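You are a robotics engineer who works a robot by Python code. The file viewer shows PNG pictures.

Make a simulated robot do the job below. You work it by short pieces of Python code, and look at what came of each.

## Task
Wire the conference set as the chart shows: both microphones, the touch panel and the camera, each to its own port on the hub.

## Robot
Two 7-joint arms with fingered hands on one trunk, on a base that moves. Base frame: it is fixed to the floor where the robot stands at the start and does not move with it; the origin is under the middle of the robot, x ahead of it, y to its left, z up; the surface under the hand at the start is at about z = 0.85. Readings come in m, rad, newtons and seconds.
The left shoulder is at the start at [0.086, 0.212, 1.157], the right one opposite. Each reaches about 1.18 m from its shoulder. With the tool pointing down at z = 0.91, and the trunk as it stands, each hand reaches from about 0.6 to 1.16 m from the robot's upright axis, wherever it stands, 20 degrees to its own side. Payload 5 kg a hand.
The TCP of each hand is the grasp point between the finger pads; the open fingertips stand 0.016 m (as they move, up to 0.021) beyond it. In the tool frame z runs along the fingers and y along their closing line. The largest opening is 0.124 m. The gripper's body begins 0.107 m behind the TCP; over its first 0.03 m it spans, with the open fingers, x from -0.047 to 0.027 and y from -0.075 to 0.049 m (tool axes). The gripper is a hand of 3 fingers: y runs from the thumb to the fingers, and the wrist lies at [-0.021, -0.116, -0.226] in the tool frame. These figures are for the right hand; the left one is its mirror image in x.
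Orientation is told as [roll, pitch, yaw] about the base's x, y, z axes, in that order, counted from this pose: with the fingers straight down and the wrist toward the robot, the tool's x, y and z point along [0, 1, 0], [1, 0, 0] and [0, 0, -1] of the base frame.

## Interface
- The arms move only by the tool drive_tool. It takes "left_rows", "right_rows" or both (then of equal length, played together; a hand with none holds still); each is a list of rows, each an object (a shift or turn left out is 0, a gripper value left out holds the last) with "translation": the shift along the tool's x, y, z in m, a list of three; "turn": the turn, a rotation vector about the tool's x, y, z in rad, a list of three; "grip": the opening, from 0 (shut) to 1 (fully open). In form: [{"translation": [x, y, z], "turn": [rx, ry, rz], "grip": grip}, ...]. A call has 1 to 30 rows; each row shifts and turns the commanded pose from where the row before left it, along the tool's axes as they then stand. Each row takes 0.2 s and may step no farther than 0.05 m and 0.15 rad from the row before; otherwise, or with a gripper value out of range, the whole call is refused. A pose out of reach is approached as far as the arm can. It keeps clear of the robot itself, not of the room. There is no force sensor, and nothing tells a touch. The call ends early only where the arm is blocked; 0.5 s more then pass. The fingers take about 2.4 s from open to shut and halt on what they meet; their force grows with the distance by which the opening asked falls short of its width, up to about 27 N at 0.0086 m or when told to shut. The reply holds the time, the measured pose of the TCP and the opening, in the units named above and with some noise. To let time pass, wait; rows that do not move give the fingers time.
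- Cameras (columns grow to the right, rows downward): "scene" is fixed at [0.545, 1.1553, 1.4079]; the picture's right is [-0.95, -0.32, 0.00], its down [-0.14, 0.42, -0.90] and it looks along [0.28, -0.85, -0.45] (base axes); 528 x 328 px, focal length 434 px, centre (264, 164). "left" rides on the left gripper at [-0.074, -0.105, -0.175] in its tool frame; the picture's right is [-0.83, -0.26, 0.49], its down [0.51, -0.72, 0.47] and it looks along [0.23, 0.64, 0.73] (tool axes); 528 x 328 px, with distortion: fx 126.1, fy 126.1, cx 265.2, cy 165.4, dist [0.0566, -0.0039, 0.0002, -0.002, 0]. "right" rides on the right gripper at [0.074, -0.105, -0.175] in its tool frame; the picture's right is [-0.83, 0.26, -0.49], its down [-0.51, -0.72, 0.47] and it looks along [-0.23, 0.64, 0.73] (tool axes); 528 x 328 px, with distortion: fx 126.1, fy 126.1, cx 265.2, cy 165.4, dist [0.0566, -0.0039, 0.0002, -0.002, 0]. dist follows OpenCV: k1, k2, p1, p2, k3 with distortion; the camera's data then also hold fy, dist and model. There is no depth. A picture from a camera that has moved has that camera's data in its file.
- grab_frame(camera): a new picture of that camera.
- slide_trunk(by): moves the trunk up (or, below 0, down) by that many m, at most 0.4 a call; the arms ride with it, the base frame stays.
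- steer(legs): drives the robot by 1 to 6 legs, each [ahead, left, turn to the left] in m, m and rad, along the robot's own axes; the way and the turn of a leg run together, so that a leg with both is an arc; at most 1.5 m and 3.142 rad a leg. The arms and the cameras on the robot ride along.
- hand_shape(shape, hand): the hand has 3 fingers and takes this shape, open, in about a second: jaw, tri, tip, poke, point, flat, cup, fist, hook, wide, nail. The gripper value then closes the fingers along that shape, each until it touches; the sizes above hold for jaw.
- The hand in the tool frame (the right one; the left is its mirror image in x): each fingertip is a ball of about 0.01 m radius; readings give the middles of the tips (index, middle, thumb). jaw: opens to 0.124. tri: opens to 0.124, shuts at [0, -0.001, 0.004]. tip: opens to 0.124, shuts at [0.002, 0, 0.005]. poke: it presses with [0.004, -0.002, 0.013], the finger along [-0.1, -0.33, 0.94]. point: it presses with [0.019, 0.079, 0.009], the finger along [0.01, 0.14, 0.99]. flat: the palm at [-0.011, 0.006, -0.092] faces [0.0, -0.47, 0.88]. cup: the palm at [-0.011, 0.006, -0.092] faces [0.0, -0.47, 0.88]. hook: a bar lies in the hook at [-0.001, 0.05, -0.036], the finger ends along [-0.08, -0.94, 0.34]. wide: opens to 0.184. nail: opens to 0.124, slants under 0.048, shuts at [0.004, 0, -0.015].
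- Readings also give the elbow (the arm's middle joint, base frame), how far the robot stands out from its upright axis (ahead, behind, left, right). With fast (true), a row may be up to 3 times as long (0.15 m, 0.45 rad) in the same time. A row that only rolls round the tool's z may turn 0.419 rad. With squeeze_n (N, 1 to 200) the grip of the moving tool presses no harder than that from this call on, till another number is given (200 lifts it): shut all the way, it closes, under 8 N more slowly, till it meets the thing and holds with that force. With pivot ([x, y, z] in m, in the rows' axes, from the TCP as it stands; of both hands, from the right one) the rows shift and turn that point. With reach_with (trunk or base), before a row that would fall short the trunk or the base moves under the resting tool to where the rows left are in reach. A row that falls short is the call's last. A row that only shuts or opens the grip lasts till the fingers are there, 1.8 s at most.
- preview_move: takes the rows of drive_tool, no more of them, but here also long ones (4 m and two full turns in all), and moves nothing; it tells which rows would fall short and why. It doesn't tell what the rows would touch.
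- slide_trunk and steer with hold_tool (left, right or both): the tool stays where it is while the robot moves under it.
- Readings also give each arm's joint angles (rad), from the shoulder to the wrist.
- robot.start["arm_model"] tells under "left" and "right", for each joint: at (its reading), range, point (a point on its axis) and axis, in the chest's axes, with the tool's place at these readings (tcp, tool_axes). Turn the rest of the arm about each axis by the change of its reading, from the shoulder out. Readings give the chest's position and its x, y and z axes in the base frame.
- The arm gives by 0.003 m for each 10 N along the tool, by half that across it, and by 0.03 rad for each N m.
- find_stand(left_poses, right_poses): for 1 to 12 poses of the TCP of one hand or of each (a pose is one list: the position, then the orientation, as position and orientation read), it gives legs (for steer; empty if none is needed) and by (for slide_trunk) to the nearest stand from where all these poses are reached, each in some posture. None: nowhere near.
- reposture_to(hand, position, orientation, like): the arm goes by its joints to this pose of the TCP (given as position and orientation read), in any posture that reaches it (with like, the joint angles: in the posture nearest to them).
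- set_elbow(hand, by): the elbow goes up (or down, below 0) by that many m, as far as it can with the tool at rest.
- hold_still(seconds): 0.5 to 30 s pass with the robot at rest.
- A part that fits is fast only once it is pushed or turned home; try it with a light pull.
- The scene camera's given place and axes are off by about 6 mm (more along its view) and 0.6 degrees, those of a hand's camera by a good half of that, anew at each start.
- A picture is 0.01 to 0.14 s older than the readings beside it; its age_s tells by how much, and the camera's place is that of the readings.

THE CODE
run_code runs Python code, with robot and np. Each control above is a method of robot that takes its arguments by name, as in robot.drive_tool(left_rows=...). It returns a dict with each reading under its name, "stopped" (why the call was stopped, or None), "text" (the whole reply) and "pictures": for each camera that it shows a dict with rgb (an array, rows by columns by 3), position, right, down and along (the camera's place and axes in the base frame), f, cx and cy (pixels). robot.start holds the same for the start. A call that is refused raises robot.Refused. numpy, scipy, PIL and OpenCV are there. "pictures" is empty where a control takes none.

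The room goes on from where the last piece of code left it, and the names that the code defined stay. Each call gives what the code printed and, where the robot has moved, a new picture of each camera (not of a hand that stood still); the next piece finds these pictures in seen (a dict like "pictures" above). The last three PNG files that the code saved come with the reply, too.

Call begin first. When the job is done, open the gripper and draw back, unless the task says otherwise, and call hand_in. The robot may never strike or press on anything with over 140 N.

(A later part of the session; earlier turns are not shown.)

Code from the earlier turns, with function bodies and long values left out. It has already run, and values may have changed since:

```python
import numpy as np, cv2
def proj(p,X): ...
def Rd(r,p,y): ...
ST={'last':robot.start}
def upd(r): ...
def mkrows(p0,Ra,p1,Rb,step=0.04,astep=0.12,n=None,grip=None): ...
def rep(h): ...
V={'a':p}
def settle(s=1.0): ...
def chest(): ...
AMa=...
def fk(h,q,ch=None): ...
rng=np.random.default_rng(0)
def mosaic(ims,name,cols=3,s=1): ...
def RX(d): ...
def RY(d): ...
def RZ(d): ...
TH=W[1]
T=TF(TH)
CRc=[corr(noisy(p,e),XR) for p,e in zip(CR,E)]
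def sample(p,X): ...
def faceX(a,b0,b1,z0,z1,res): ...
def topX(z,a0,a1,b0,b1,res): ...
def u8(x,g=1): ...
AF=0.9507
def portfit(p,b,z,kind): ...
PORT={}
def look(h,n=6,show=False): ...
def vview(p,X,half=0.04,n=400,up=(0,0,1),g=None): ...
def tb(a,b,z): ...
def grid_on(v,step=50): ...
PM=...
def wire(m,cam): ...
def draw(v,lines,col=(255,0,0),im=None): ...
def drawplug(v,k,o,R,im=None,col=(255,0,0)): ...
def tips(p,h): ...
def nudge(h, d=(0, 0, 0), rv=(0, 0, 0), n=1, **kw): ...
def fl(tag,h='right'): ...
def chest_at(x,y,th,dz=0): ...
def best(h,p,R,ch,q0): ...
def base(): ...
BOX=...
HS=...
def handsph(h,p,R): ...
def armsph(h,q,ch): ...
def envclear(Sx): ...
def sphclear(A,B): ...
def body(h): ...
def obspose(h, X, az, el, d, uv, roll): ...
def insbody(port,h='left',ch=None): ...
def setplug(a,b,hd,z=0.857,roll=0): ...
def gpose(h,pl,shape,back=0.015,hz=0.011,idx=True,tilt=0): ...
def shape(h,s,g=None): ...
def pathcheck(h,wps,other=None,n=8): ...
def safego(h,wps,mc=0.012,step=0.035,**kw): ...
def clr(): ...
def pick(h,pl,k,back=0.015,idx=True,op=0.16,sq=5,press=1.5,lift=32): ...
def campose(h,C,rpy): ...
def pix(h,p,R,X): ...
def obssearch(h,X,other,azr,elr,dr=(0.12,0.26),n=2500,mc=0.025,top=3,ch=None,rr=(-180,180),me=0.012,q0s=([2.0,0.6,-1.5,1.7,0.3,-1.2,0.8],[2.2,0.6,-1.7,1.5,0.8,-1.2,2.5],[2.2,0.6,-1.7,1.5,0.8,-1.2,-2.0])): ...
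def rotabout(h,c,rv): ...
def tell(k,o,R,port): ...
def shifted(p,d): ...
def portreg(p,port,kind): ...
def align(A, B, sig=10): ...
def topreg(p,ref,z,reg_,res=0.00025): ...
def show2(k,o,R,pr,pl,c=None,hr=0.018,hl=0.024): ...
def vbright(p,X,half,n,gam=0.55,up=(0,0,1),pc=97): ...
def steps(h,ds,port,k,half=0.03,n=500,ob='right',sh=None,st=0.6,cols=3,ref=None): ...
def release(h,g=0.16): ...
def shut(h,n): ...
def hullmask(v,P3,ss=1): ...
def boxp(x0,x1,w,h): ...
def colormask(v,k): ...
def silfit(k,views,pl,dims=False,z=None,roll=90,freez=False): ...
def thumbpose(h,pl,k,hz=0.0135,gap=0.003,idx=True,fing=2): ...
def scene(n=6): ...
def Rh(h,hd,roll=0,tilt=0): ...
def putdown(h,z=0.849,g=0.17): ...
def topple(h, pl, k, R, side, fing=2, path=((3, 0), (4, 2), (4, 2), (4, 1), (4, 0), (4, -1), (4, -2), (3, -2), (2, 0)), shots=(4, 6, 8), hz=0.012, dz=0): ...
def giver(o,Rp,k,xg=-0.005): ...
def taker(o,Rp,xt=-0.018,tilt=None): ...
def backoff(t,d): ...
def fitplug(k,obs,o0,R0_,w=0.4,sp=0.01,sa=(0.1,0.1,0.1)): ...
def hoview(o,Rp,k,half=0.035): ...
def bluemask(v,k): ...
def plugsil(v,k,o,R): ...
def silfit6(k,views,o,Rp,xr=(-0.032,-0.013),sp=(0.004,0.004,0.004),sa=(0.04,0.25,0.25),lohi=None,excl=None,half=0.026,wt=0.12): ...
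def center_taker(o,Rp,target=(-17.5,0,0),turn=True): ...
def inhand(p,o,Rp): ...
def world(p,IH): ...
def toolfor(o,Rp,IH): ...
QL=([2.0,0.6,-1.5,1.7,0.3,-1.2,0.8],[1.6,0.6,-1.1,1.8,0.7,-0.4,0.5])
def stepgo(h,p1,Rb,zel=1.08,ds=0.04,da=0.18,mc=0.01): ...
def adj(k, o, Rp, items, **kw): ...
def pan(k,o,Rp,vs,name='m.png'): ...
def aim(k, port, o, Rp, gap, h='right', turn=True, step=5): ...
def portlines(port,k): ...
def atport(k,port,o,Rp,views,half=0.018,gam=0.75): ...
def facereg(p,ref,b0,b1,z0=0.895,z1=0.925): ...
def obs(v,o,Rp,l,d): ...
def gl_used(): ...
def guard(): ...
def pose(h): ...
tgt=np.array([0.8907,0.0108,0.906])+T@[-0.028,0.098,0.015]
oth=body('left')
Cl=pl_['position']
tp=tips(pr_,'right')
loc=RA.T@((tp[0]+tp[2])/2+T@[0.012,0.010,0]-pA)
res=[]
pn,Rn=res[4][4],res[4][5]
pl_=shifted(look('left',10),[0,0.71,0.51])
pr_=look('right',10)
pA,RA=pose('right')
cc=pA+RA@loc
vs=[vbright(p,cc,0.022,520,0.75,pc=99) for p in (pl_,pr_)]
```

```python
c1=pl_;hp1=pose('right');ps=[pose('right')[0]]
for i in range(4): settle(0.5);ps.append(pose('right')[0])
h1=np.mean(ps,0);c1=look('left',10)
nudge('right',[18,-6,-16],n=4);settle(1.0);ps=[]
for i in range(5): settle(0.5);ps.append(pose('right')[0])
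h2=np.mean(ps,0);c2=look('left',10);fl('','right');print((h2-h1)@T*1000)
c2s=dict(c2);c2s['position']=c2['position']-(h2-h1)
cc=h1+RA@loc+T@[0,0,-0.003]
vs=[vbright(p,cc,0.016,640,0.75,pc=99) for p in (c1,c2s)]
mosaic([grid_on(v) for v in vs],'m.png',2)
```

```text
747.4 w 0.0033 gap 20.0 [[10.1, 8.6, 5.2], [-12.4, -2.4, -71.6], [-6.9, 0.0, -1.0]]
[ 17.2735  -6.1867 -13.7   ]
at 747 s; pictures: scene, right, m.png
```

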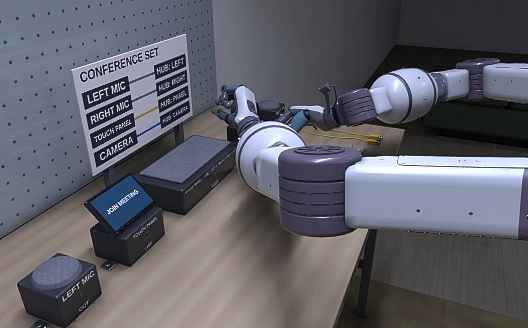

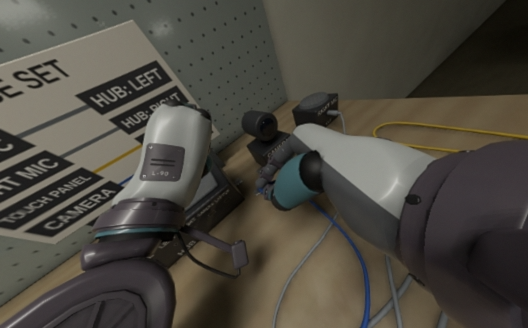

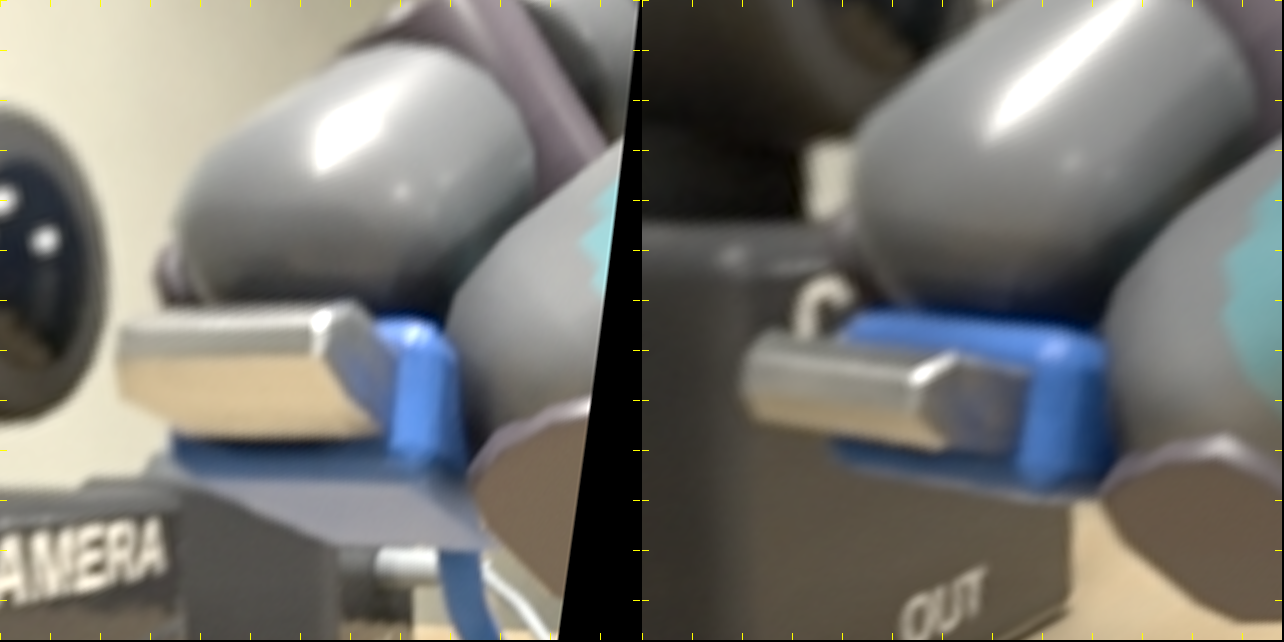

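```python
from scipy.optimize import least_squares
def tri2(vs,uvs,x0):
    f=lambda X:np.concatenate([proj(v,X)[0]-np.array(u) for v,u in zip(vs,uvs)])
    s=least_squares(f,x0,x_scale=0.001);return s.x,np.abs(s.fun).max()
pts={'tipR':[(320,338),(273,385)],'tipL':[(117,348),(100,385)],'tapRt':[(352,301),(308,352)],'bRt':[(412,328),(412,348)],'bRb':[(408,462),(405,485)],'bLb':[(172,452),(195,457)],'mRb':[(387,437),(378,455)]}
PX={}
for k_,u_ in pts.items():
    PX[k_],e_=tri2(vs,u_,cc);print(k_,((PX[k_]-cc)@T*1000).round(1),'%.1f'%e_)
for a_,b_ in [('tipR','tipL'),('bRt','bRb'),('bRb','bLb'),('tipR','mRb'),('tipR','bRt'),('tipR','tapRt')]: print(a_,b_,'%.1f'%(np.linalg.norm(PX[a_]-PX[b_])*1000))
# model fit
def mod(x):
    w,h,l,wp,hp,lt=x[6:]/1000
    return {'tipR':[l,wp/2-0.0004,0],'tipL':[l,-wp/2+0.0004,0],'tapRt':[l-lt,wp/2,hp/2],'bRt':[0,w/2-0.0004,h/2-0.0004],'bRb':[0,w/2-0.0004,-h/2+0.0004],'bLb':[0,-w/2+0.0004,-h/2+0.0004],'mRb':[0,wp/2,-hp/2]}
def rs(x):
    Rp=T@RZ(x[3])@RY(x[4])@RX(x[5]);o=cc+T@x[:3]/1000;m=mod(x)
    return np.concatenate([proj(v,o+Rp@np.array(m[k]))[0]-np.array(pts[k][i]) for k in pts for i,v in enumerate(vs)])
s_=least_squares(rs,np.array([0,-3,0,80,-15,0,14,7,9,11,4,2.]));print(s_.x.round(2),np.abs(s_.fun).max())
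```

```text
tipR [-3.3  8.7 -1.9] 0.8
tipL [ 5.  10.7 -2.3] 1.1
tapRt [-4.5  7.9 -0.4] 1.1
bRt [-5.  -0.  -0.9] 4.8
bRb [-5.   0.6 -7.3] 6.9
bLb [ 6.3  2.7 -6.9] 7.4
mRb [-4.   1.3 -6. ] 3.4
tipR tipL 8.5
bRt bRb 6.5
bRb bLb 11.5
tipR mRb 8.5
tipR bRt 9.0
tipR tapRt 2.1
[  1.03   0.78  -4.03  92.1  -11.78   0.51  13.     7.18   9.53   9.97   4.24   2.09] 12.711962436381782
at 747 s; pictures: none, as the robot has not moved
```

```python
PM['b'].update(w=0.0128,h=0.007,l=0.0093,wp=0.010,hp=0.004,L=0.0235)
pA,RA=pose('right')
safego('right',[(pA+T@[-0.03,-0.09,0.005],T@RZ(-25)@T.T@RA)],step=0.02);fl('','right')
pL,RL=pose('left');stepgo('left',pL+T@[-0.03,0.05,0.07],RL);clr()
```

```text
path hand/arm/other/err [[0.052, 0.11, 0.029, 0.0]]
right [0.8466 0.0071 0.9245] [ 54.1   1.8 -82.5] w 0.0033 elb [ 0.3414 -0.2355  1.0448] q [1.676, 1.052, -1.278, 2.082, 0.258, -1.529, 2.723]
 749.8 w 0.0033 gap 20.0 [[10.1, 8.6, 5.2], [-12.4, -2.4, -71.6], [-6.9, 0.0, -1.0]]
left [1.0172 0.1453 1.0754] [ 67.1 -51.2 -92.9] w 0.0063 elb [0.6344 0.7017 1.1564] q [2.154, 0.356, -1.813, 1.475, -0.812, -0.675, 1.766]
clear env L 0.101/0.127 R 0.053/0.111  LR 0.142
at 754 s; pictures: scene, right, left
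```

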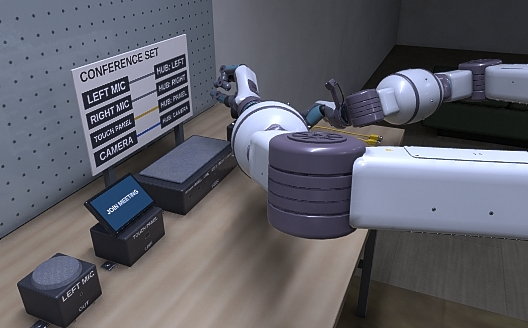

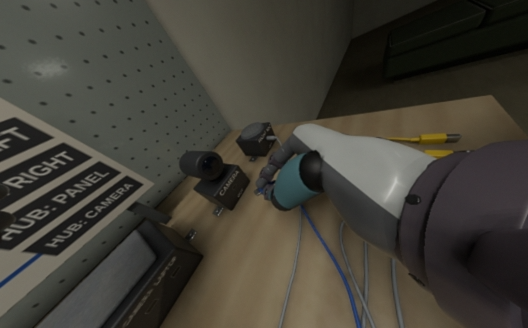

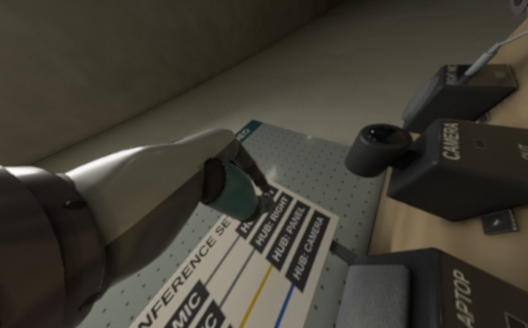

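```python
pL,RL=pose('left');RLn=T@RZ(45)@Rd(0,0,-90)
print(pathcheck('left',[(tb(0.92,0.33,1.10),RL),(tb(0.82,0.42,1.03),RLn)]))
ok=stepgo('left',tb(0.92,0.33,1.10),RL,zel=1.12) and stepgo('left',tb(0.82,0.42,1.03),RLn,zel=1.12);clr()
pl_=look('left',6);pr_=look('right',6)
X_=topX(0.853,0.55,0.97,-0.2,0.7,0.001)
mosaic([u8(sample(pl_,X_),1.3),u8(sample(pr_,X_),1.5)],'m.png',1)
```

```text
path hand/arm/other/err [[0.104, 0.136, 0.142, 0.0], [0.135, 0.201, 0.169, 0.0]]
[[0.1043 0.1355 0.1416 0.    ]
 [0.135  0.201  0.1685 0.0003]]
left [0.9414 0.2501 1.0978] [ 67.1 -51.2 -92.9] w 0.0063 elb [0.5938 0.8184 1.1776] q [2.208, 0.62, -1.838, 1.826, -0.757, -0.733, 1.67]
left [0.8544 0.3516 1.0314] [  0.   -0.2 -49.7] w 0.006 elb [0.5428 0.7997 1.3803] q [2.733, 0.55, -2.189, 1.721, 1.89, -0.62, 0.248]
clear env L 0.141/0.252 R 0.053/0.111  LR 0.222
at 769 s; pictures: scene, left, m.png
```

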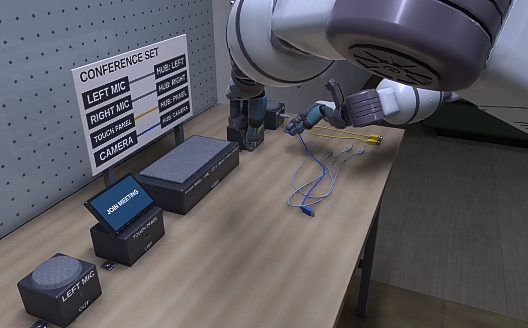

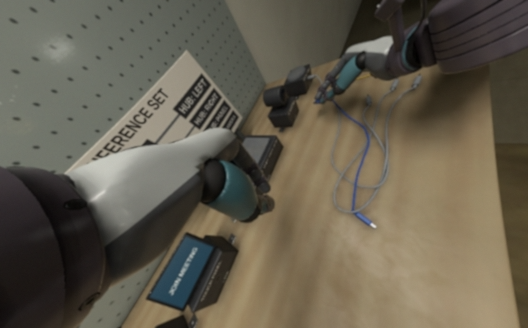

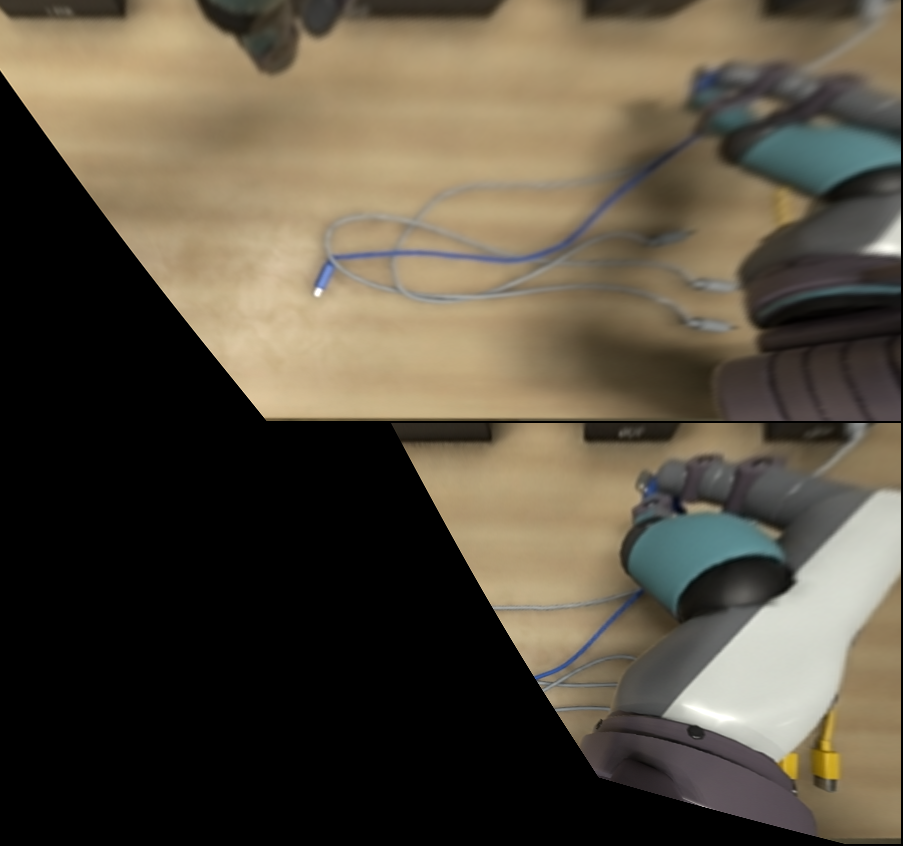

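```python
pA,RA=pose('right');Rn=T@RZ(-12)@T.T@RA
safego('right',[(tb(0.85,0.20,0.90),Rn)],step=0.02);fl('','right')
nudge('right',[0,0,-22],n=4);settle(0.7);nudge('right',[0,0,(0.871-pose('right')[0][2])*1000],n=2);settle(0.5);rep('right')
release('right',0.25);fl('','right')
nudge('right',[-5,0,45],n=4);settle(0.5)
safego('right',[(tb(0.78,0.05,1.02),Rn)],step=0.03)
shape('left','nail',0.15)
pl_=look('left',6);pr_=look('right',6)
X_=topX(0.855,0.70,0.95,0.05,0.35,0.0005)
mosaic([grid_on({'rgb':u8(sample(pl_,X_),1.3)}) if False else u8(sample(pl_,X_),1.3),u8(sample(pr_,X_),1.5)],'m.png',2)
```

```text
path hand/arm/other/err [[0.029, 0.073, 0.086, 0.0]]
right [0.8644 0.1302 0.8993] [ 53.9   1.5 -94.5] w 0.0032 elb [ 0.4563 -0.1255  0.9818] q [1.655, 0.691, -1.285, 1.967, 0.148, -1.943, 2.838]
 771.4 w 0.0032 gap 20.0 [[10.1, 8.6, 5.2], [-12.4, -2.4, -71.6], [-6.9, 0.0, -1.0]]
right [0.864  0.1289 0.8705] [ 54.    1.5 -94.5] w 0.0032 elb [ 0.4343 -0.1075  0.9241] q [1.482, 0.649, -1.129, 1.944, -0.002, -1.918, 2.731]
 778.1 w 0.0302 gap 52.0 [[1.5, 25.7, 5.1], [-12.2, -3.6, -56.6], [0.2, -26.3, 3.3]]
path hand/arm/other/err [[0.057, 0.052, 0.099, 0.0]]
right [ 0.7813 -0.0148  1.0186] [ 54.    1.5 -94.5] w 0.0302 elb [ 0.3367 -0.2176  0.9894] q [1.445, 0.972, -0.796, 2.231, 0.223, -1.941, 2.539]
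nail 787.2 w 0.0193 gap 40.3 [[-5.6, 19.6, -14.9], [12.7, -3.9, -57.7], [-2.4, -20.6, -15.9]]
at 787 s; pictures: scene, right, left, m.png
```

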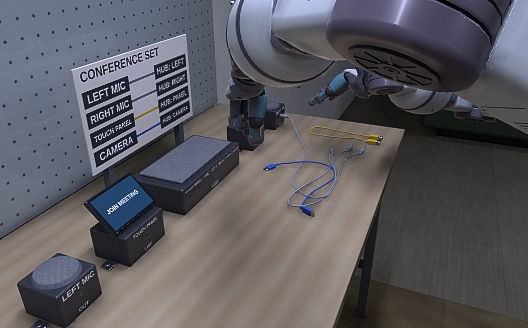

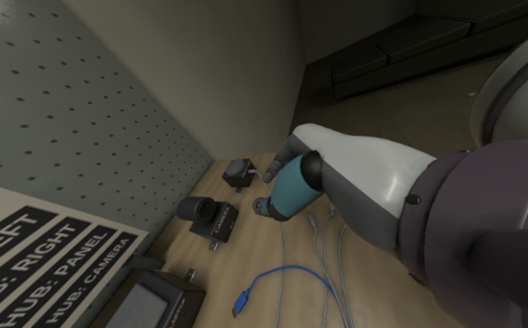

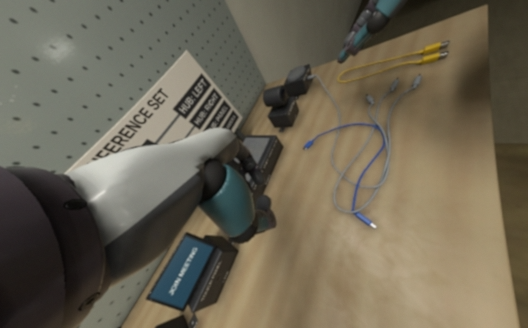

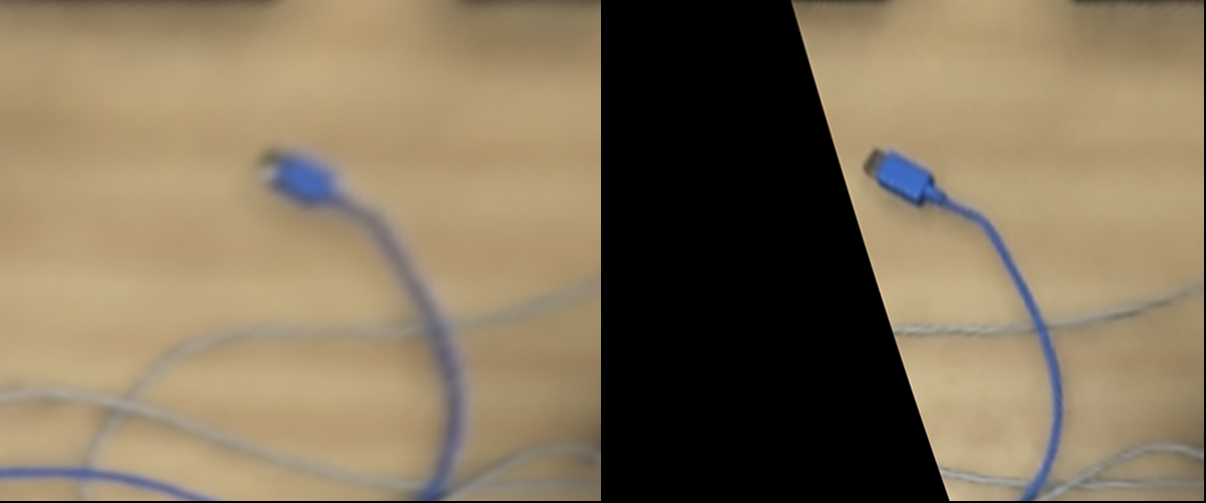

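```python
print(BOX)
print([k for k in ST['last'].keys()])
B1=silfit('b',[pr_,pl_],setplug(0.868,0.208,62,0.8545,0),roll=0,dims=True)
qR=[1.445, 0.972, -0.796, 2.231, 0.223, -1.941, 2.539]
for tl in (0,15,25,35):
    Rn=Rh('right',0,0,tl);pn=T@(PORT['CAM']-[0.018+0.005,0,0])-Rn@np.array([0.0042,-0.0005,-0.0075])
    for bb in (0.404,0.5,0.6):
        e_,mg,q_,el=best('right',pn,Rn,chest_at(*tb(0.027,bb,0)[:2],TH),qR);print(tl,bb,'%.4f %.2f'%(e_,mg),q_.round(2),np.round(el,3),'env %.3f'%envclear(handsph('right',pn,Rn)))
```

```text
[((0.55, -0.24, 0.8), (1.3, 3.0, 0.851)), ((0.95, 0.208, 0.85), (1.1, 0.497, 0.933)), ((0.945, 0.028, 0.85), (1.05, 0.118, 1.01)), ((0.95, -0.153, 0.85), (1.04, -0.061, 0.937)), ((0.95, 0.767, 0.85), (1.04, 0.859, 0.937)), ((0.95, 0.565, 0.85), (1.05, 0.7, 0.93)), ((0.965, 0.565, 0.93), (1.05, 0.7, 0.99)), ((1.125, 0.135, 0.85), (1.16, 0.57, 1.2)), ((1.27, -3, 0), (1.5, 3, 3))]
['stopped', 'text', 't', 'left_position', 'left_orientation', 'left_grip_width', 'left_shape', 'left_fingertips', 'left_joint angles', 'left_elbow', 'right_position', 'right_orientation', 'right_grip_width', 'right_shape', 'right_fingertips', 'right_joint angles', 'right_elbow', 'trunk travel left (down, up)', 'robot x, y, heading', 'stands out', 'chest position', 'chest axes', 'pictures']
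b [0.8672 0.2103 0.8544] hd 60.8 dims [0.0257 0.0136 0.0068] rms 0.113
0 0.404 0.0000 0.33 [ 2.33  0.55 -2.04  1.26  1.34 -1.68  2.24] [ 0.531 -0.077  1.223] env -0.016
0 0.5 0.0000 0.35 [ 2.3   0.68 -1.98  1.23  1.24 -1.66  2.11] [ 0.507 -0.029  1.206] env -0.016
0 0.6 0.0000 0.39 [ 2.25  0.78 -1.9   1.15  1.15 -1.61  1.96] [0.485 0.037 1.186] env -0.016
15 0.404 0.0000 0.36 [ 2.26  0.68 -1.9   1.46  1.07 -1.65  2.47] [ 0.501 -0.123  1.192] env -0.002
15 0.5 0.0000 0.41 [ 2.21  0.81 -1.83  1.44  0.99 -1.6   2.33] [ 0.468 -0.073  1.174] env -0.002
15 0.6 0.0000 0.47 [ 2.15  0.91 -1.73  1.37  0.92 -1.53  2.17] [ 0.438 -0.005  1.155] env -0.002
25 0.404 0.0000 0.33 [ 2.11  0.75 -1.71  1.58  0.83 -1.67  2.56] [ 0.48  -0.149  1.143] env -0.003
25 0.5 0.0000 0.40 [ 2.05  0.88 -1.61  1.55  0.77 -1.6   2.43] [ 0.441 -0.095  1.126] env -0.003
25 0.6 0.0000 0.50 [ 1.97  0.98 -1.49  1.48  0.72 -1.51  2.27] [ 0.408 -0.024  1.109] env -0.003
35 0.404 0.0000 0.27 [ 1.81  0.78 -1.33  1.66  0.5  -1.74  2.54] [ 0.453 -0.159  1.05 ] env -0.004
35 0.5 0.0000 0.36 [ 1.67  0.88 -1.13  1.64  0.43 -1.65  2.38] [ 0.41  -0.096  1.023] env -0.004
35 0.6 0.0000 0.47 [ 1.52  0.95 -0.89  1.57  0.38 -1.54  2.21] [ 0.377 -0.015  1.   ] env -0.004
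at 787 s; pictures: none, as the robot has not moved
```

```python
def sideX(b,a0,a1,z0,z1,res):
    aa=np.arange(a1,a0,-res);zz=np.arange(z1,z0,-res);A,Z=np.meshgrid(aa,zz);return np.stack([A,np.full_like(A,b),Z],-1)@T.T
X_=sideX(0.073,0.90,1.06,0.85,1.03,0.0004)
pk=V['last']
ims=[grid_on({'rgb':u8(sample(p,X_),g)}) if False else u8(sample(p,X_),g) for p,g in ((pk,2.0),(pr_,2.5),(CRc[14],2.5))]
for im in ims:
    for a_ in (0.95,0.96,0.97,0.98): x_=int((1.06-a_)/0.0004);im[::6,x_]=(255,0,0) if a_==0.95 else (0,255,0)
    for z_ in (0.93,0.95,0.97,0.99,1.01): y_=int((1.03-z_)/0.0004);im[y_,::6]=(255,255,0)
mosaic(ims,'m.png',3);print(HS.round(3))
```

```text
[[-0.018 -0.09  -0.19   0.042]
 [-0.015 -0.068 -0.169  0.042]
 [-0.012 -0.045 -0.148  0.042]
 [-0.008 -0.022 -0.126  0.042]
 [-0.005  0.    -0.105  0.042]
 [-0.003  0.025 -0.09   0.028]
 [-0.003  0.027 -0.062  0.028]
 [-0.003  0.028 -0.035  0.028]
 [ 0.    -0.05  -0.11   0.025]
 [ 0.    -0.045 -0.082  0.023]
 [ 0.    -0.04  -0.053  0.022]
 [ 0.    -0.035 -0.025  0.02 ]
 [ 0.     0.    -0.003  0.022]
 [ 0.    -0.095 -0.195  0.018]
 [ 0.025 -0.103 -0.192  0.018]
 [ 0.05  -0.11  -0.19   0.018]
 [ 0.08  -0.113 -0.185  0.024]]
at 787 s; pictures: m.png
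```

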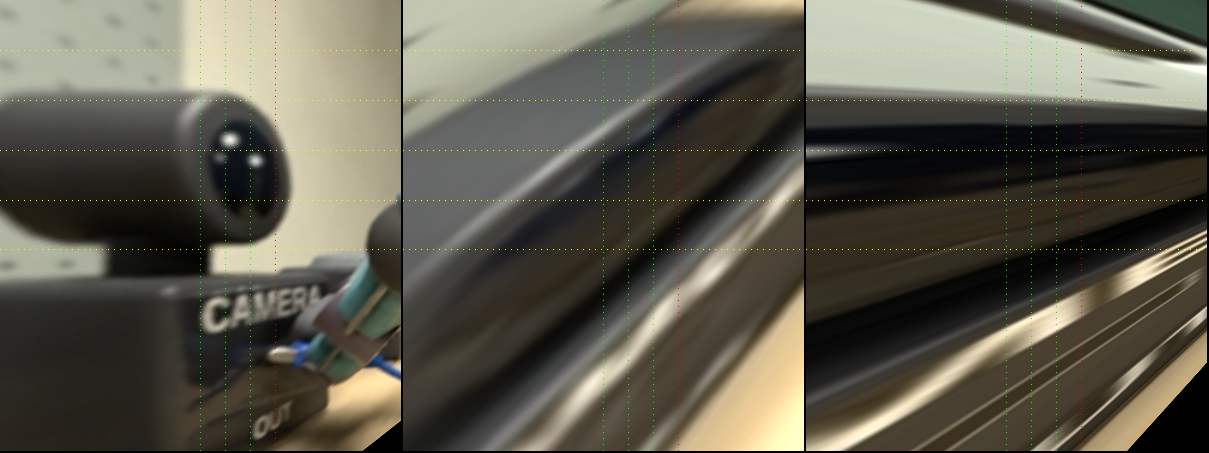

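```python
BOX[2]=((0.9507,0.028,0.85),(1.05,0.118,0.922));BOX.append(((0.960,0.043,0.92),(1.07,0.103,0.993)))
PM['b']['L']=0.024
shape('right','nail',0.18)
pg,Rg_=gpose('right',B1,'nail',0.016)
pL,RL=pose('left');stepgo('left',tb(0.80,0.50,1.05),RL,zel=1.12)
print(pathcheck('right',[(pg+[0,0,0.10],Rg_),(pg+[0,0,0.04],Rg_)]))
ok=stepgo('right',pg+[0,0,0.10],Rg_,zel=1.10) and stepgo('right',pg+[0,0,0.04],Rg_,zel=1.10);clr()
pr_=look('right',8);pl_=look('left',8)
B1=silfit('b',[pr_],B1,roll=0)
vs=[vview(p,B1[0]-0.01*B1[1][:,0],0.04,500) for p in (pr_,pl_)]
mosaic([drawplug(v,'b',*B1) for v in vs],'m.png',2)
```

```text
nail 791.6 w 0.0216 gap 42.8 [[4.8, 21.3, -14.0], [-12.7, -3.4, -57.0], [2.5, -21.4, -16.0]]
left [0.8363 0.4329 1.0496] [  0.1   0.1 -49.8] w 0.0193 elb [0.5152 0.8865 1.3255] q [2.651, 0.778, -2.005, 1.805, 1.791, -0.798, 0.192]
path hand/arm/other/err [[0.063, 0.13, 0.117, 0.0], [0.017, 0.111, 0.115, 0.0]]
[[0.0626 0.1301 0.117  0.    ]
 [0.017  0.1108 0.1151 0.    ]]
right [0.8673 0.119  0.9484] [  0.4   0.3 -33.6] w 0.0216 elb [ 0.4611 -0.1645  1.1711] q [2.169, 0.799, -1.581, 1.798, 0.955, -1.531, 1.518]
right [0.8714 0.1201 0.8879] [  0.1  -0.1 -34.3] w 0.0216 elb [ 0.4669 -0.1639  1.1487] q [2.115, 0.785, -1.639, 1.782, 0.888, -1.471, 1.573]
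clear env L 0.164/0.273 R 0.018/0.170  LR 0.116
b [0.867  0.2115 0.8545] hd 60.3 dims [0.024  0.0128 0.007 ] rms 0.136
at 809 s; pictures: scene, right, left, m.png
```

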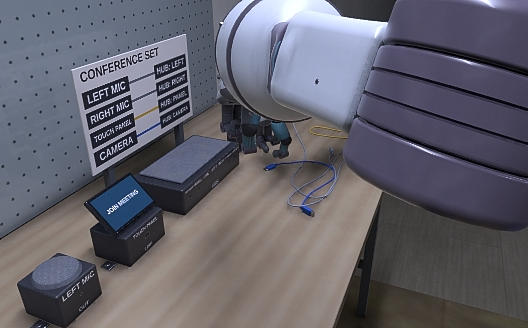

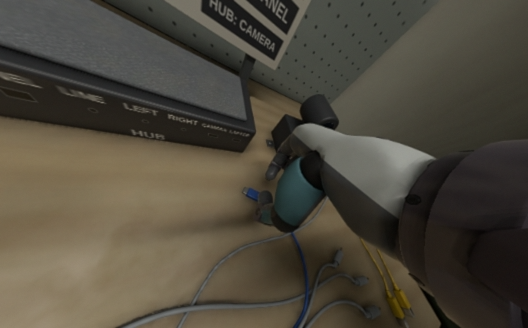

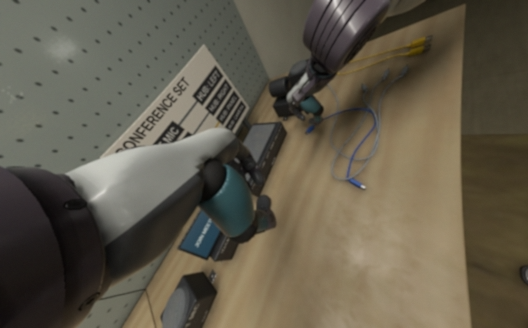

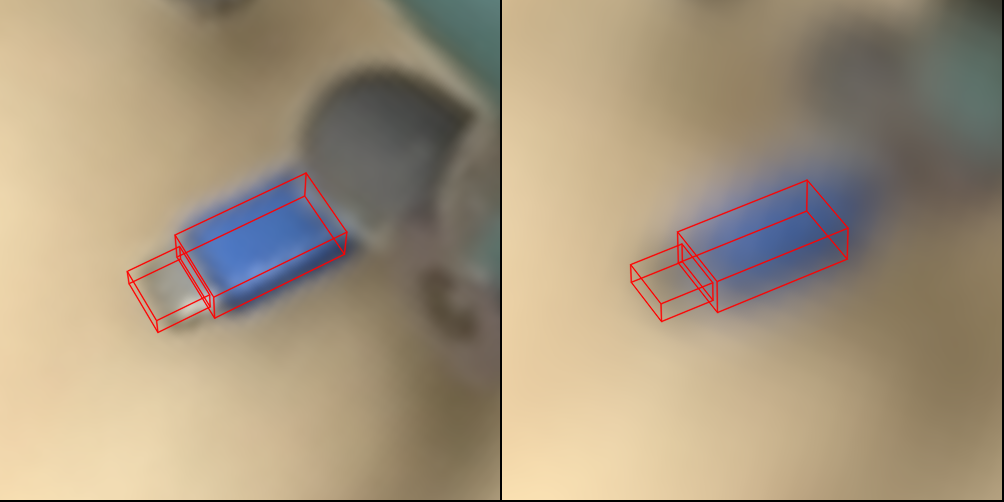

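```python
pick('right',B1,'b',back=0.016,idx=True,sq=6,press=1.0)
```

```text
descend 18 [ 0.1  0.8 19.1] [ 0.07 -0.11  0.21]
descend 5 [-0.5  1.1  6.2] [-0.16  0.42 -0.25]
down [ 2.6  0.6 -1.4]
down 813.7 w 0.0224 gap 42.8 [[4.8, 21.3, -14.0], [-12.7, -3.4, -57.0], [2.5, -21.4, -16.0]]
shut 816.0 w 0.0113 gap 33.2 [[5.3, 15.6, -14.0], [-12.7, -2.5, -71.0], [3.6, -17.5, -15.5]]
[ 1.6  0.3 -1. ]
up 817.8 w 0.011 gap 33.1 [[5.3, 15.6, -14.0], [-12.7, -2.5, -71.0], [2.7, -17.2, -17.3]]
at 818 s; pictures: scene, right, m.png
```

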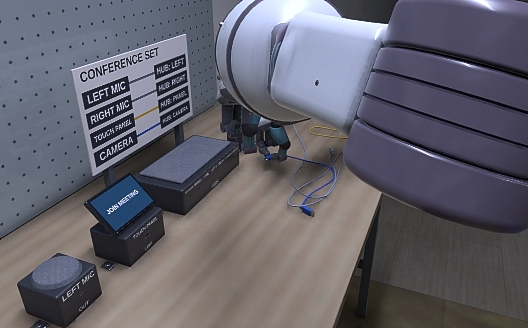

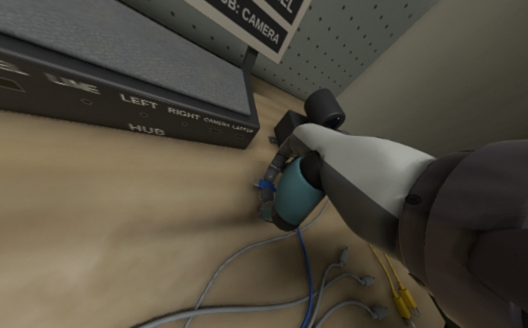

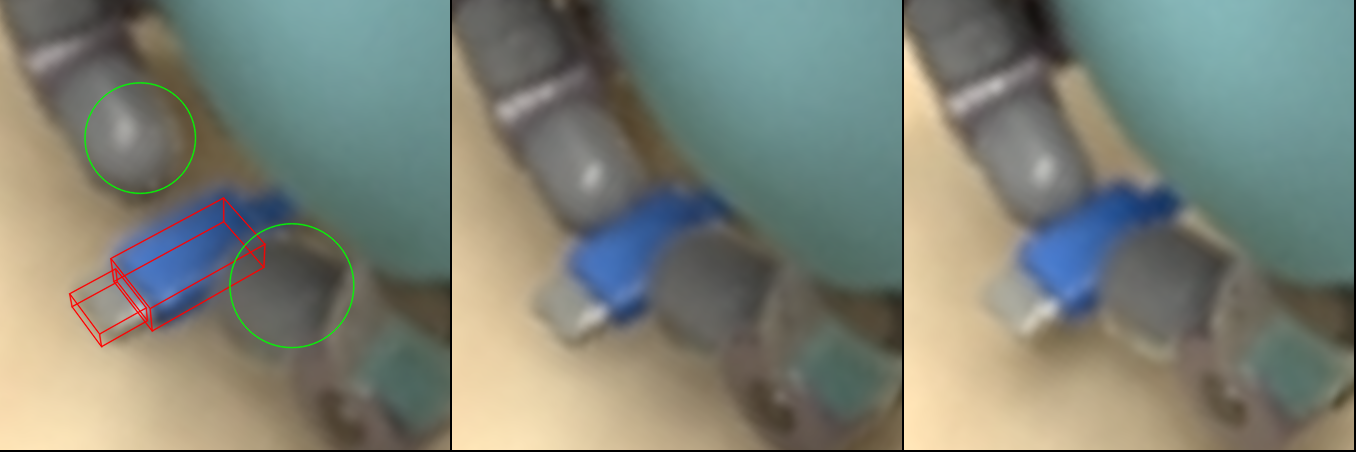

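```python
shut('right',9);fl('','right')
Rn=Rh('right',0,0,0);cN=np.array([0.0042,-0.0005,-0.0075])
pn=T@(PORT['CAM']-[0.016+0.005,0,0])-Rn@cN
pA,RA=pose('right')
ok=stepgo('right',pA+[0,0,0.012],RA,zel=1.12) and stepgo('right',pn+T@[-0.045,0.02,0.005],Rn,zel=1.15);fl('','right');clr()
e_,mg,q_,el=best('right',pn,Rn,chest(),ST['last']['right_joint angles'])
oth=np.r_[handsph('right',pn,Rn),armsph('right',q_,chest()),body('right')]
print(QL)
OB=obssearch('left',T@PORT['CAM'],oth,(-75,-30),(0,25),dr=(0.08,0.2),n=9000,mc=0.012,top=6,q0s=QL,me=0.008)
```

```text
819.1 w 0.0102 gap 30.8 [[4.4, 13.7, -13.8], [-12.7, -2.5, -71.0], [2.6, -17.0, -15.6]]
right [0.874  0.122  0.8882] [ -0.3   0.3 -34.7] w 0.0102 elb [ 0.4663 -0.1573  1.1477] q [2.121, 0.775, -1.641, 1.772, 0.897, -1.482, 1.574]
right [0.8852 0.0183 0.889 ] [  0.1  -0.2 -94.4] w 0.01 elb [ 0.513  -0.1106  1.1821] q [2.236, 0.644, -1.806, 1.426, 1.194, -1.852, 2.3]
 828.8 w 0.01 gap 30.7 [[4.9, 13.5, -15.4], [-12.7, -2.5, -71.0], [4.0, -17.2, -15.0]]
clear env L 0.165/0.272 R 0.019/0.098  LR 0.195
([2.0, 0.6, -1.5, 1.7, 0.3, -1.2, 0.8], [1.6, 0.6, -1.1, 1.8, 0.7, -0.4, 0.5])
 n 91
 mm/px 0.47 cl 0.013 0.025 az -68 el 17 d 0.12 uv 441 68 roll -173 C [0.909 0.177 0.923] [0.785 0.001 0.96 ] [ 146.   51. -135.] [ 2.17 -0.05 -2.19  1.06 -2.44 -0.96  1.33]
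 mm/px 0.55 cl 0.019 0.043 az -63 el 17 d 0.14 uv 455 75 roll -173 C [0.89  0.193 0.929] [0.778 0.009 0.962] [ 142.   51. -134.] [ 2.2   0.   -2.18  1.19 -2.41 -0.84  1.31]
 mm/px 0.60 cl 0.013 0.041 az -52 el 16 d 0.15 uv 463 98 roll 174 C [0.859 0.189 0.93 ] [ 0.805 -0.013  0.992] [ 131.   40. -129.] [ 2.15  0.05 -2.01  1.3  -2.2  -0.56  1.3 ]
 mm/px 0.62 cl 0.012 0.041 az -38 el 14 d 0.14 uv 429 95 roll 176 C [0.843 0.158 0.923] [ 0.848 -0.049  0.989] [ 137.   41. -107.] [ 1.9   0.01 -1.68  1.25 -1.84 -0.22  0.61]
 mm/px 0.62 cl 0.014 0.033 az -33 el 9 d 0.15 uv 455 111 roll 163 C [0.825 0.156 0.914] [ 0.851 -0.036  1.014] [ 132.   29. -107.] [ 1.82  0.02 -1.56  1.3  -1.62 -0.27  0.45]
 mm/px 0.63 cl 0.011 0.040 az -39 el 22 d 0.16 uv 439 63 roll -162 C [0.836 0.164 0.948] [ 0.801 -0.05   0.947] [ 146.   61. -109.] [ 1.81  0.05 -1.53  1.32 -1.1   0.21 -0.53]
at 829 s; pictures: scene, right
```

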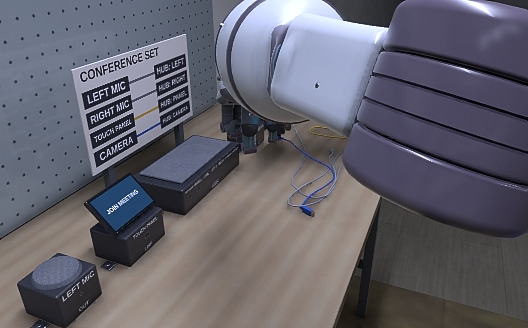

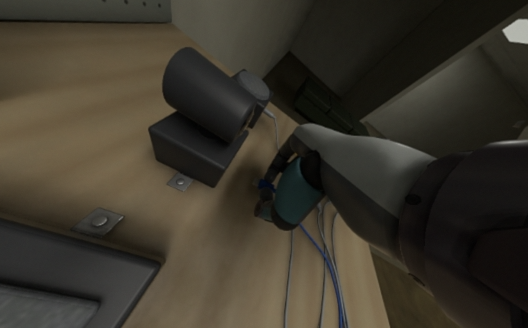

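```python
print(AMa['left']['rg'].round(2).tolist(),AMa['right']['rg'].round(2).tolist())
def jq(h): return np.array(ST['last'][h+'_joint angles'])
def jpath(h,q1,q0=None,n=None):
    q0=jq(h) if q0 is None else np.array(q0);q1=np.array(q1);ch=chest();n=n or int(np.ceil(np.abs(q1-q0).max()/0.25))
    oth=body('left' if h=='right' else 'right');Wp=[];cs=[]
    for t in np.linspace(0,1,n+1)[1:]:
        q=q0+(q1-q0)*t;p,R,_=fk(h,q,ch);Wp.append((p,R));Hs=handsph(h,p,R);As=armsph(h,q,ch)
        cs.append([envclear(Hs),envclear(As),sphclear(np.r_[Hs,As],oth),abs(q[5])])
    print('jpath n',n,'min hand/arm/other/|q6|',np.min(cs,0).round(3));return Wp,np.min(cs,0)
po,Ro,qo=OB[1]
stg=po+T@[-0.02,0.30,0.08]
e_,mg,qs,el=best('left',stg,Ro,chest(),qo);print(e_,mg,qs.round(2),el)
Wp,c_=jpath('left',qs)
for w in Wp[::3]: print((w[0]@T).round(3))
for t in np.linspace(0,1,7):
    p_=stg+(po+T@[0,0.08,0.0]-stg)*t;print(t.round(2),'%.3f %.3f'%(envclear(handsph('left',p_,Ro)),sphclear(handsph('left',p_,Ro),body('right'))))
```

```text
[[-1.15, 2.97], [-0.4, 2.57], [-2.57, 2.57], [0.03, 2.51], [-2.86, 2.86], [-2.01, 2.01], [-3.0, 3.0]] [[-1.15, 2.97], [-0.4, 2.57], [-2.57, 2.57], [0.03, 2.51], [-2.86, 2.86], [-2.01, 2.01], [-3.0, 3.0]]
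2.5295568650022037e-05 0.28360581829642406 [ 2.43  0.55 -2.28  1.63 -2.58 -0.98  1.35] [0.5949 0.7957 1.2509]
jpath n 18 min hand/arm/other/|q6| [0.051 0.123 0.049 0.811]
[0.837 0.531 1.037]
[0.947 0.598 1.058]
[1.014 0.601 1.137]
[1.014 0.529 1.212]
[0.944 0.418 1.222]
[0.832 0.329 1.14 ]
0.0 0.080 0.084
0.17 0.068 0.068
0.33 0.057 0.056
0.5 0.047 0.042
0.67 0.039 0.033
0.83 0.032 0.033
1.0 0.019 0.027
at 829 s; pictures: none, as the robot has not moved
```

```python
def follow(h,Wp,zel=1.08):
    w0=pose(h);oth=body('left' if h=='right' else 'right')
    for w1 in Wp:
        z=ST['last'][h+'_elbow'][2]
        if z<zel: upd(robot.set_elbow(hand=h,by=float(zel+0.03-z)))
        r=upd(robot.drive_tool(**{h+'_rows':mkrows(*w0,*w1,step=0.035,astep=0.12)}));w0=w1
        A=body(h);ce=envclear(A[len(HS):]);co=sphclear(A,oth)
        if r.get('stopped') or ce<0.015 or co<0.01 or np.linalg.norm(pose(h)[0]-w1[0])>0.02: print('halt',r.get('stopped'),'arm %.3f other %.3f'%(ce,co));rep(h);return False
    settle(0.8);rep(h);return True
pL,RL=pose('left');s1=tb(0.72,0.58,1.08)
stepgo('left',s1,RL,zel=1.15)
stg=tb(0.70,0.42,1.08);e_,mg,qs,el=best('left',stg,Ro,chest(),qo);print(e_,mg,qs.round(2),el)
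Wp,c_=jpath('left',qs)
if c_[:3].min()>0.06: follow('left',Wp)
clr()
```

```text
left [0.7661 0.5179 1.0787] [  0.1  -0.1 -49.7] w 0.0193 elb [0.4464 0.9753 1.2679] q [2.601, 1.038, -1.81, 1.99, 1.742, -0.986, 0.173]
4.366165023800871e-05 0.14848785032357803 [ 2.55  0.81 -2.33  1.82 -2.71 -1.02  1.42] [0.5229 0.9026 1.2735]
jpath n 18 min hand/arm/other/|q6| [0.118 0.161 0.176 0.988]
left [0.7328 0.3617 1.0849] [ 142.4   51.1 -138.8] w 0.0193 elb [0.5253 0.8962 1.2871] q [2.588, 0.785, -2.384, 1.813, -2.669, -1.04, 1.388]
clear env L 0.133/0.166 R 0.019/0.098  LR 0.191
at 850 s; pictures: scene, left
```

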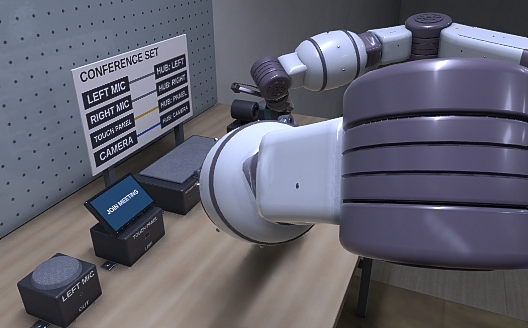

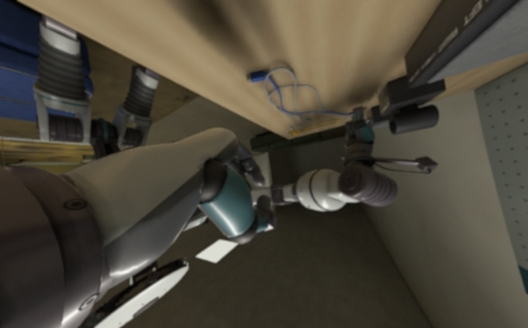

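```python
ok=stepgo('left',po+T@[-0.01,0.17,0.015],Ro,zel=1.1) and stepgo('left',po+T@[0,0.06,0.0],Ro,zel=1.1) and stepgo('left',po,Ro,zel=1.1,ds=0.02);clr();fl('','right')
pl_=look('left',10);pr_=look('right',10);print(pl_['position']@T)
pA,RA=pose('right');o1=pA+RA@cN+T@[0.016,0,0];Rp1=T.copy()
vs=[vbright(p,o1,0.025,520,0.7,pc=99) for p in (pl_,pr_)]
v3=vbright(pl_,T@PORT['CAM'],0.02,520,0.6,pc=90)
mosaic([grid_on(drawplug(v,'b',o1,Rp1)) for v in vs]+[vs[0],grid_on(draw(v3,portlines('CAM','b'),(0,255,0)))],'m.png',2)
```

```text
left [0.7798 0.1144 0.9736] [ 141.9   51.4 -139.5] w 0.0193 elb [0.6355 0.6891 1.1901] q [2.26, 0.319, -2.199, 1.459, -2.519, -0.885, 1.285]
left [0.78   0.005  0.9599] [ 141.8   51.5 -139.5] w 0.0193 elb [0.646  0.5918 1.1672] q [2.199, 0.12, -2.159, 1.281, -2.478, -0.846, 1.311]
left [ 0.7757 -0.0562  0.9606] [ 142.6   51.2 -138.8] w 0.0193 elb [0.6382 0.5387 1.1532] q [2.171, 0.007, -2.143, 1.169, -2.461, -0.836, 1.33]
clear env L 0.017/0.041 R 0.018/0.098  LR 0.023
 866.6 w 0.0095 gap 31.5 [[4.6, 13.1, -14.1], [-12.7, -2.5, -71.0], [2.2, -18.3, -14.9]]
[0.8881 0.187  0.9247]
at 867 s; pictures: scene, left, m.png
```

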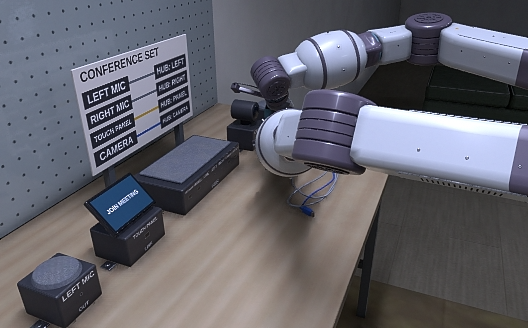

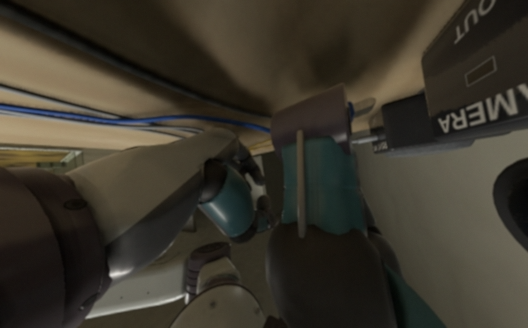

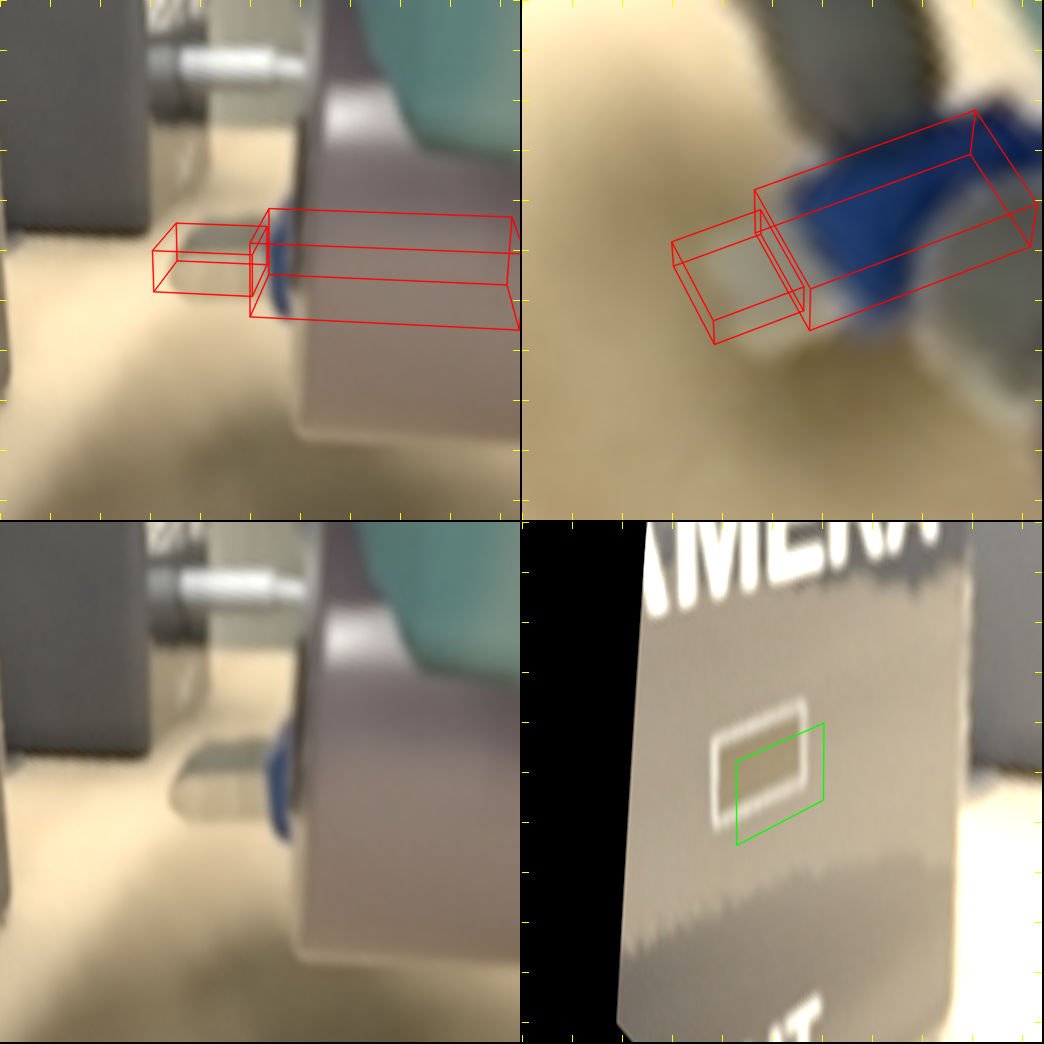

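```python
X_=faceX(AF,0.055,0.095,0.878,0.902,0.00005)
im=sample(pl_,X_);im=u8(255*(im/np.percentile(im,99)).clip(0,1))
g_=im.mean(2);print(im.shape)
from scipy.signal import find_peaks
r0=g_[170:230].mean(0);c0=g_[:,250:400].mean(1)
print('b',[(round(0.095-i*0.00005,5),round(r0[i])) for i in find_peaks(r0,prominence=15)[0]],'z',[(round(0.902-i*0.00005,5),round(c0[i])) for i in find_peaks(c0,prominence=15)[0]])
mosaic([im],'m.png',1)
```

```text
(481, 801, 3)
b [(np.float64(0.08305), 252), (np.float64(0.06945), 235)] z [(np.float64(0.8943), 238), (np.float64(0.88815), 239)]
at 867 s; pictures: m.png
```

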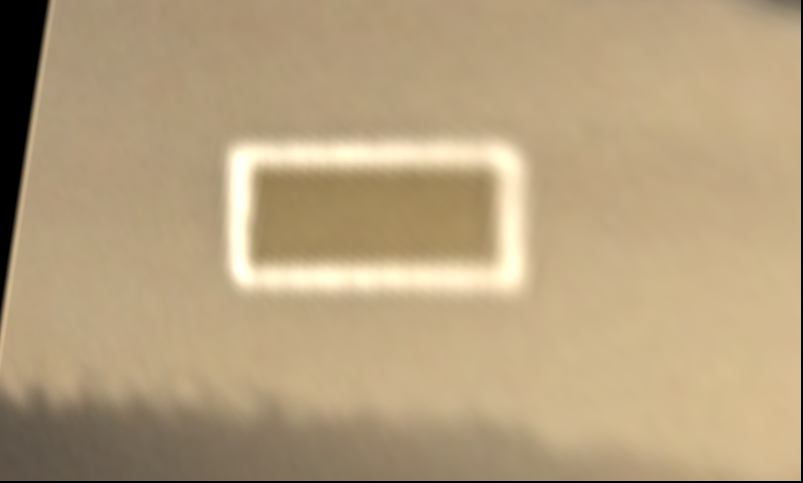

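```python
PM['b'].update(w=0.0145,h=0.0077,l=0.0095,wp=0.0118,hp=0.0045,L=0.0245,lt=0.0022,wt=0.0094,ht=0.0018)
_wire0=wire
def wire(m,cam):
    if 'lt' not in m: return _wire0(m,cam)
    def ring(x,w,h): return np.array([[x,w/2,h/2],[x,-w/2,h/2],[x,-w/2,-h/2],[x,w/2,-h/2]])
    out=[]
    def solid(rings):
        faces=[rings[0][::-1],rings[-1]]
        for A,B in zip(rings[:-1],rings[1:]):
            for i in range(4): faces.append(np.array([A[i],A[(i+1)%4],B[(i+1)%4],B[i]]))
        cen=np.mean(np.concatenate(rings),0)
        for F in faces:
            n=np.cross(F[1]-F[0],F[2]-F[1]);n*=np.sign(n@(F.mean(0)-cen))
            if n@(cam-F[0])>0: out.append(np.r_[F,F[:1]])
    solid([ring(-m['L'],m['w'],m['h']),ring(0,m['w'],m['h'])])
    solid([ring(0,m['wp'],m['hp']),ring(m['l']-m['lt'],m['wp'],m['hp']),ring(m['l'],m['wt'],m['ht'])])
    return out
def rimreg(p,port,kind='r',perp=True):
    f=portfit(p,PORT[port][1],PORT[port][2],kind);d=np.array([0,PORT[port][1]-f[1],PORT[port][2]-f[2]])
    w=PORT[port]-p['position']@T;w/=np.linalg.norm(w)
    if perp: d=d-w*(d@w)
    print('rimreg %.2f'%f[0],(d*1000).round(2),np.round(f[3:],4));return shifted(p,d*1000),d*1000
pl2,shL=rimreg(pl_,'CAM')
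o1=pA+RA@cN+T@[0.0135,0,0.001];Rp1=T@RZ(5)
vs=[vbright(p,o1+T@[0.0,0,0],0.016,600,0.7,pc=99) for p in (pl2,pr_)]
mosaic([grid_on(drawplug(v,'b',o1,Rp1)) for v in vs]+[grid_on(v) for v in vs],'m.png',2)
```

```text
rimreg 0.80 [-1.46 -0.34 -1.46] [0.014 0.006]
at 867 s; pictures: m.png
```

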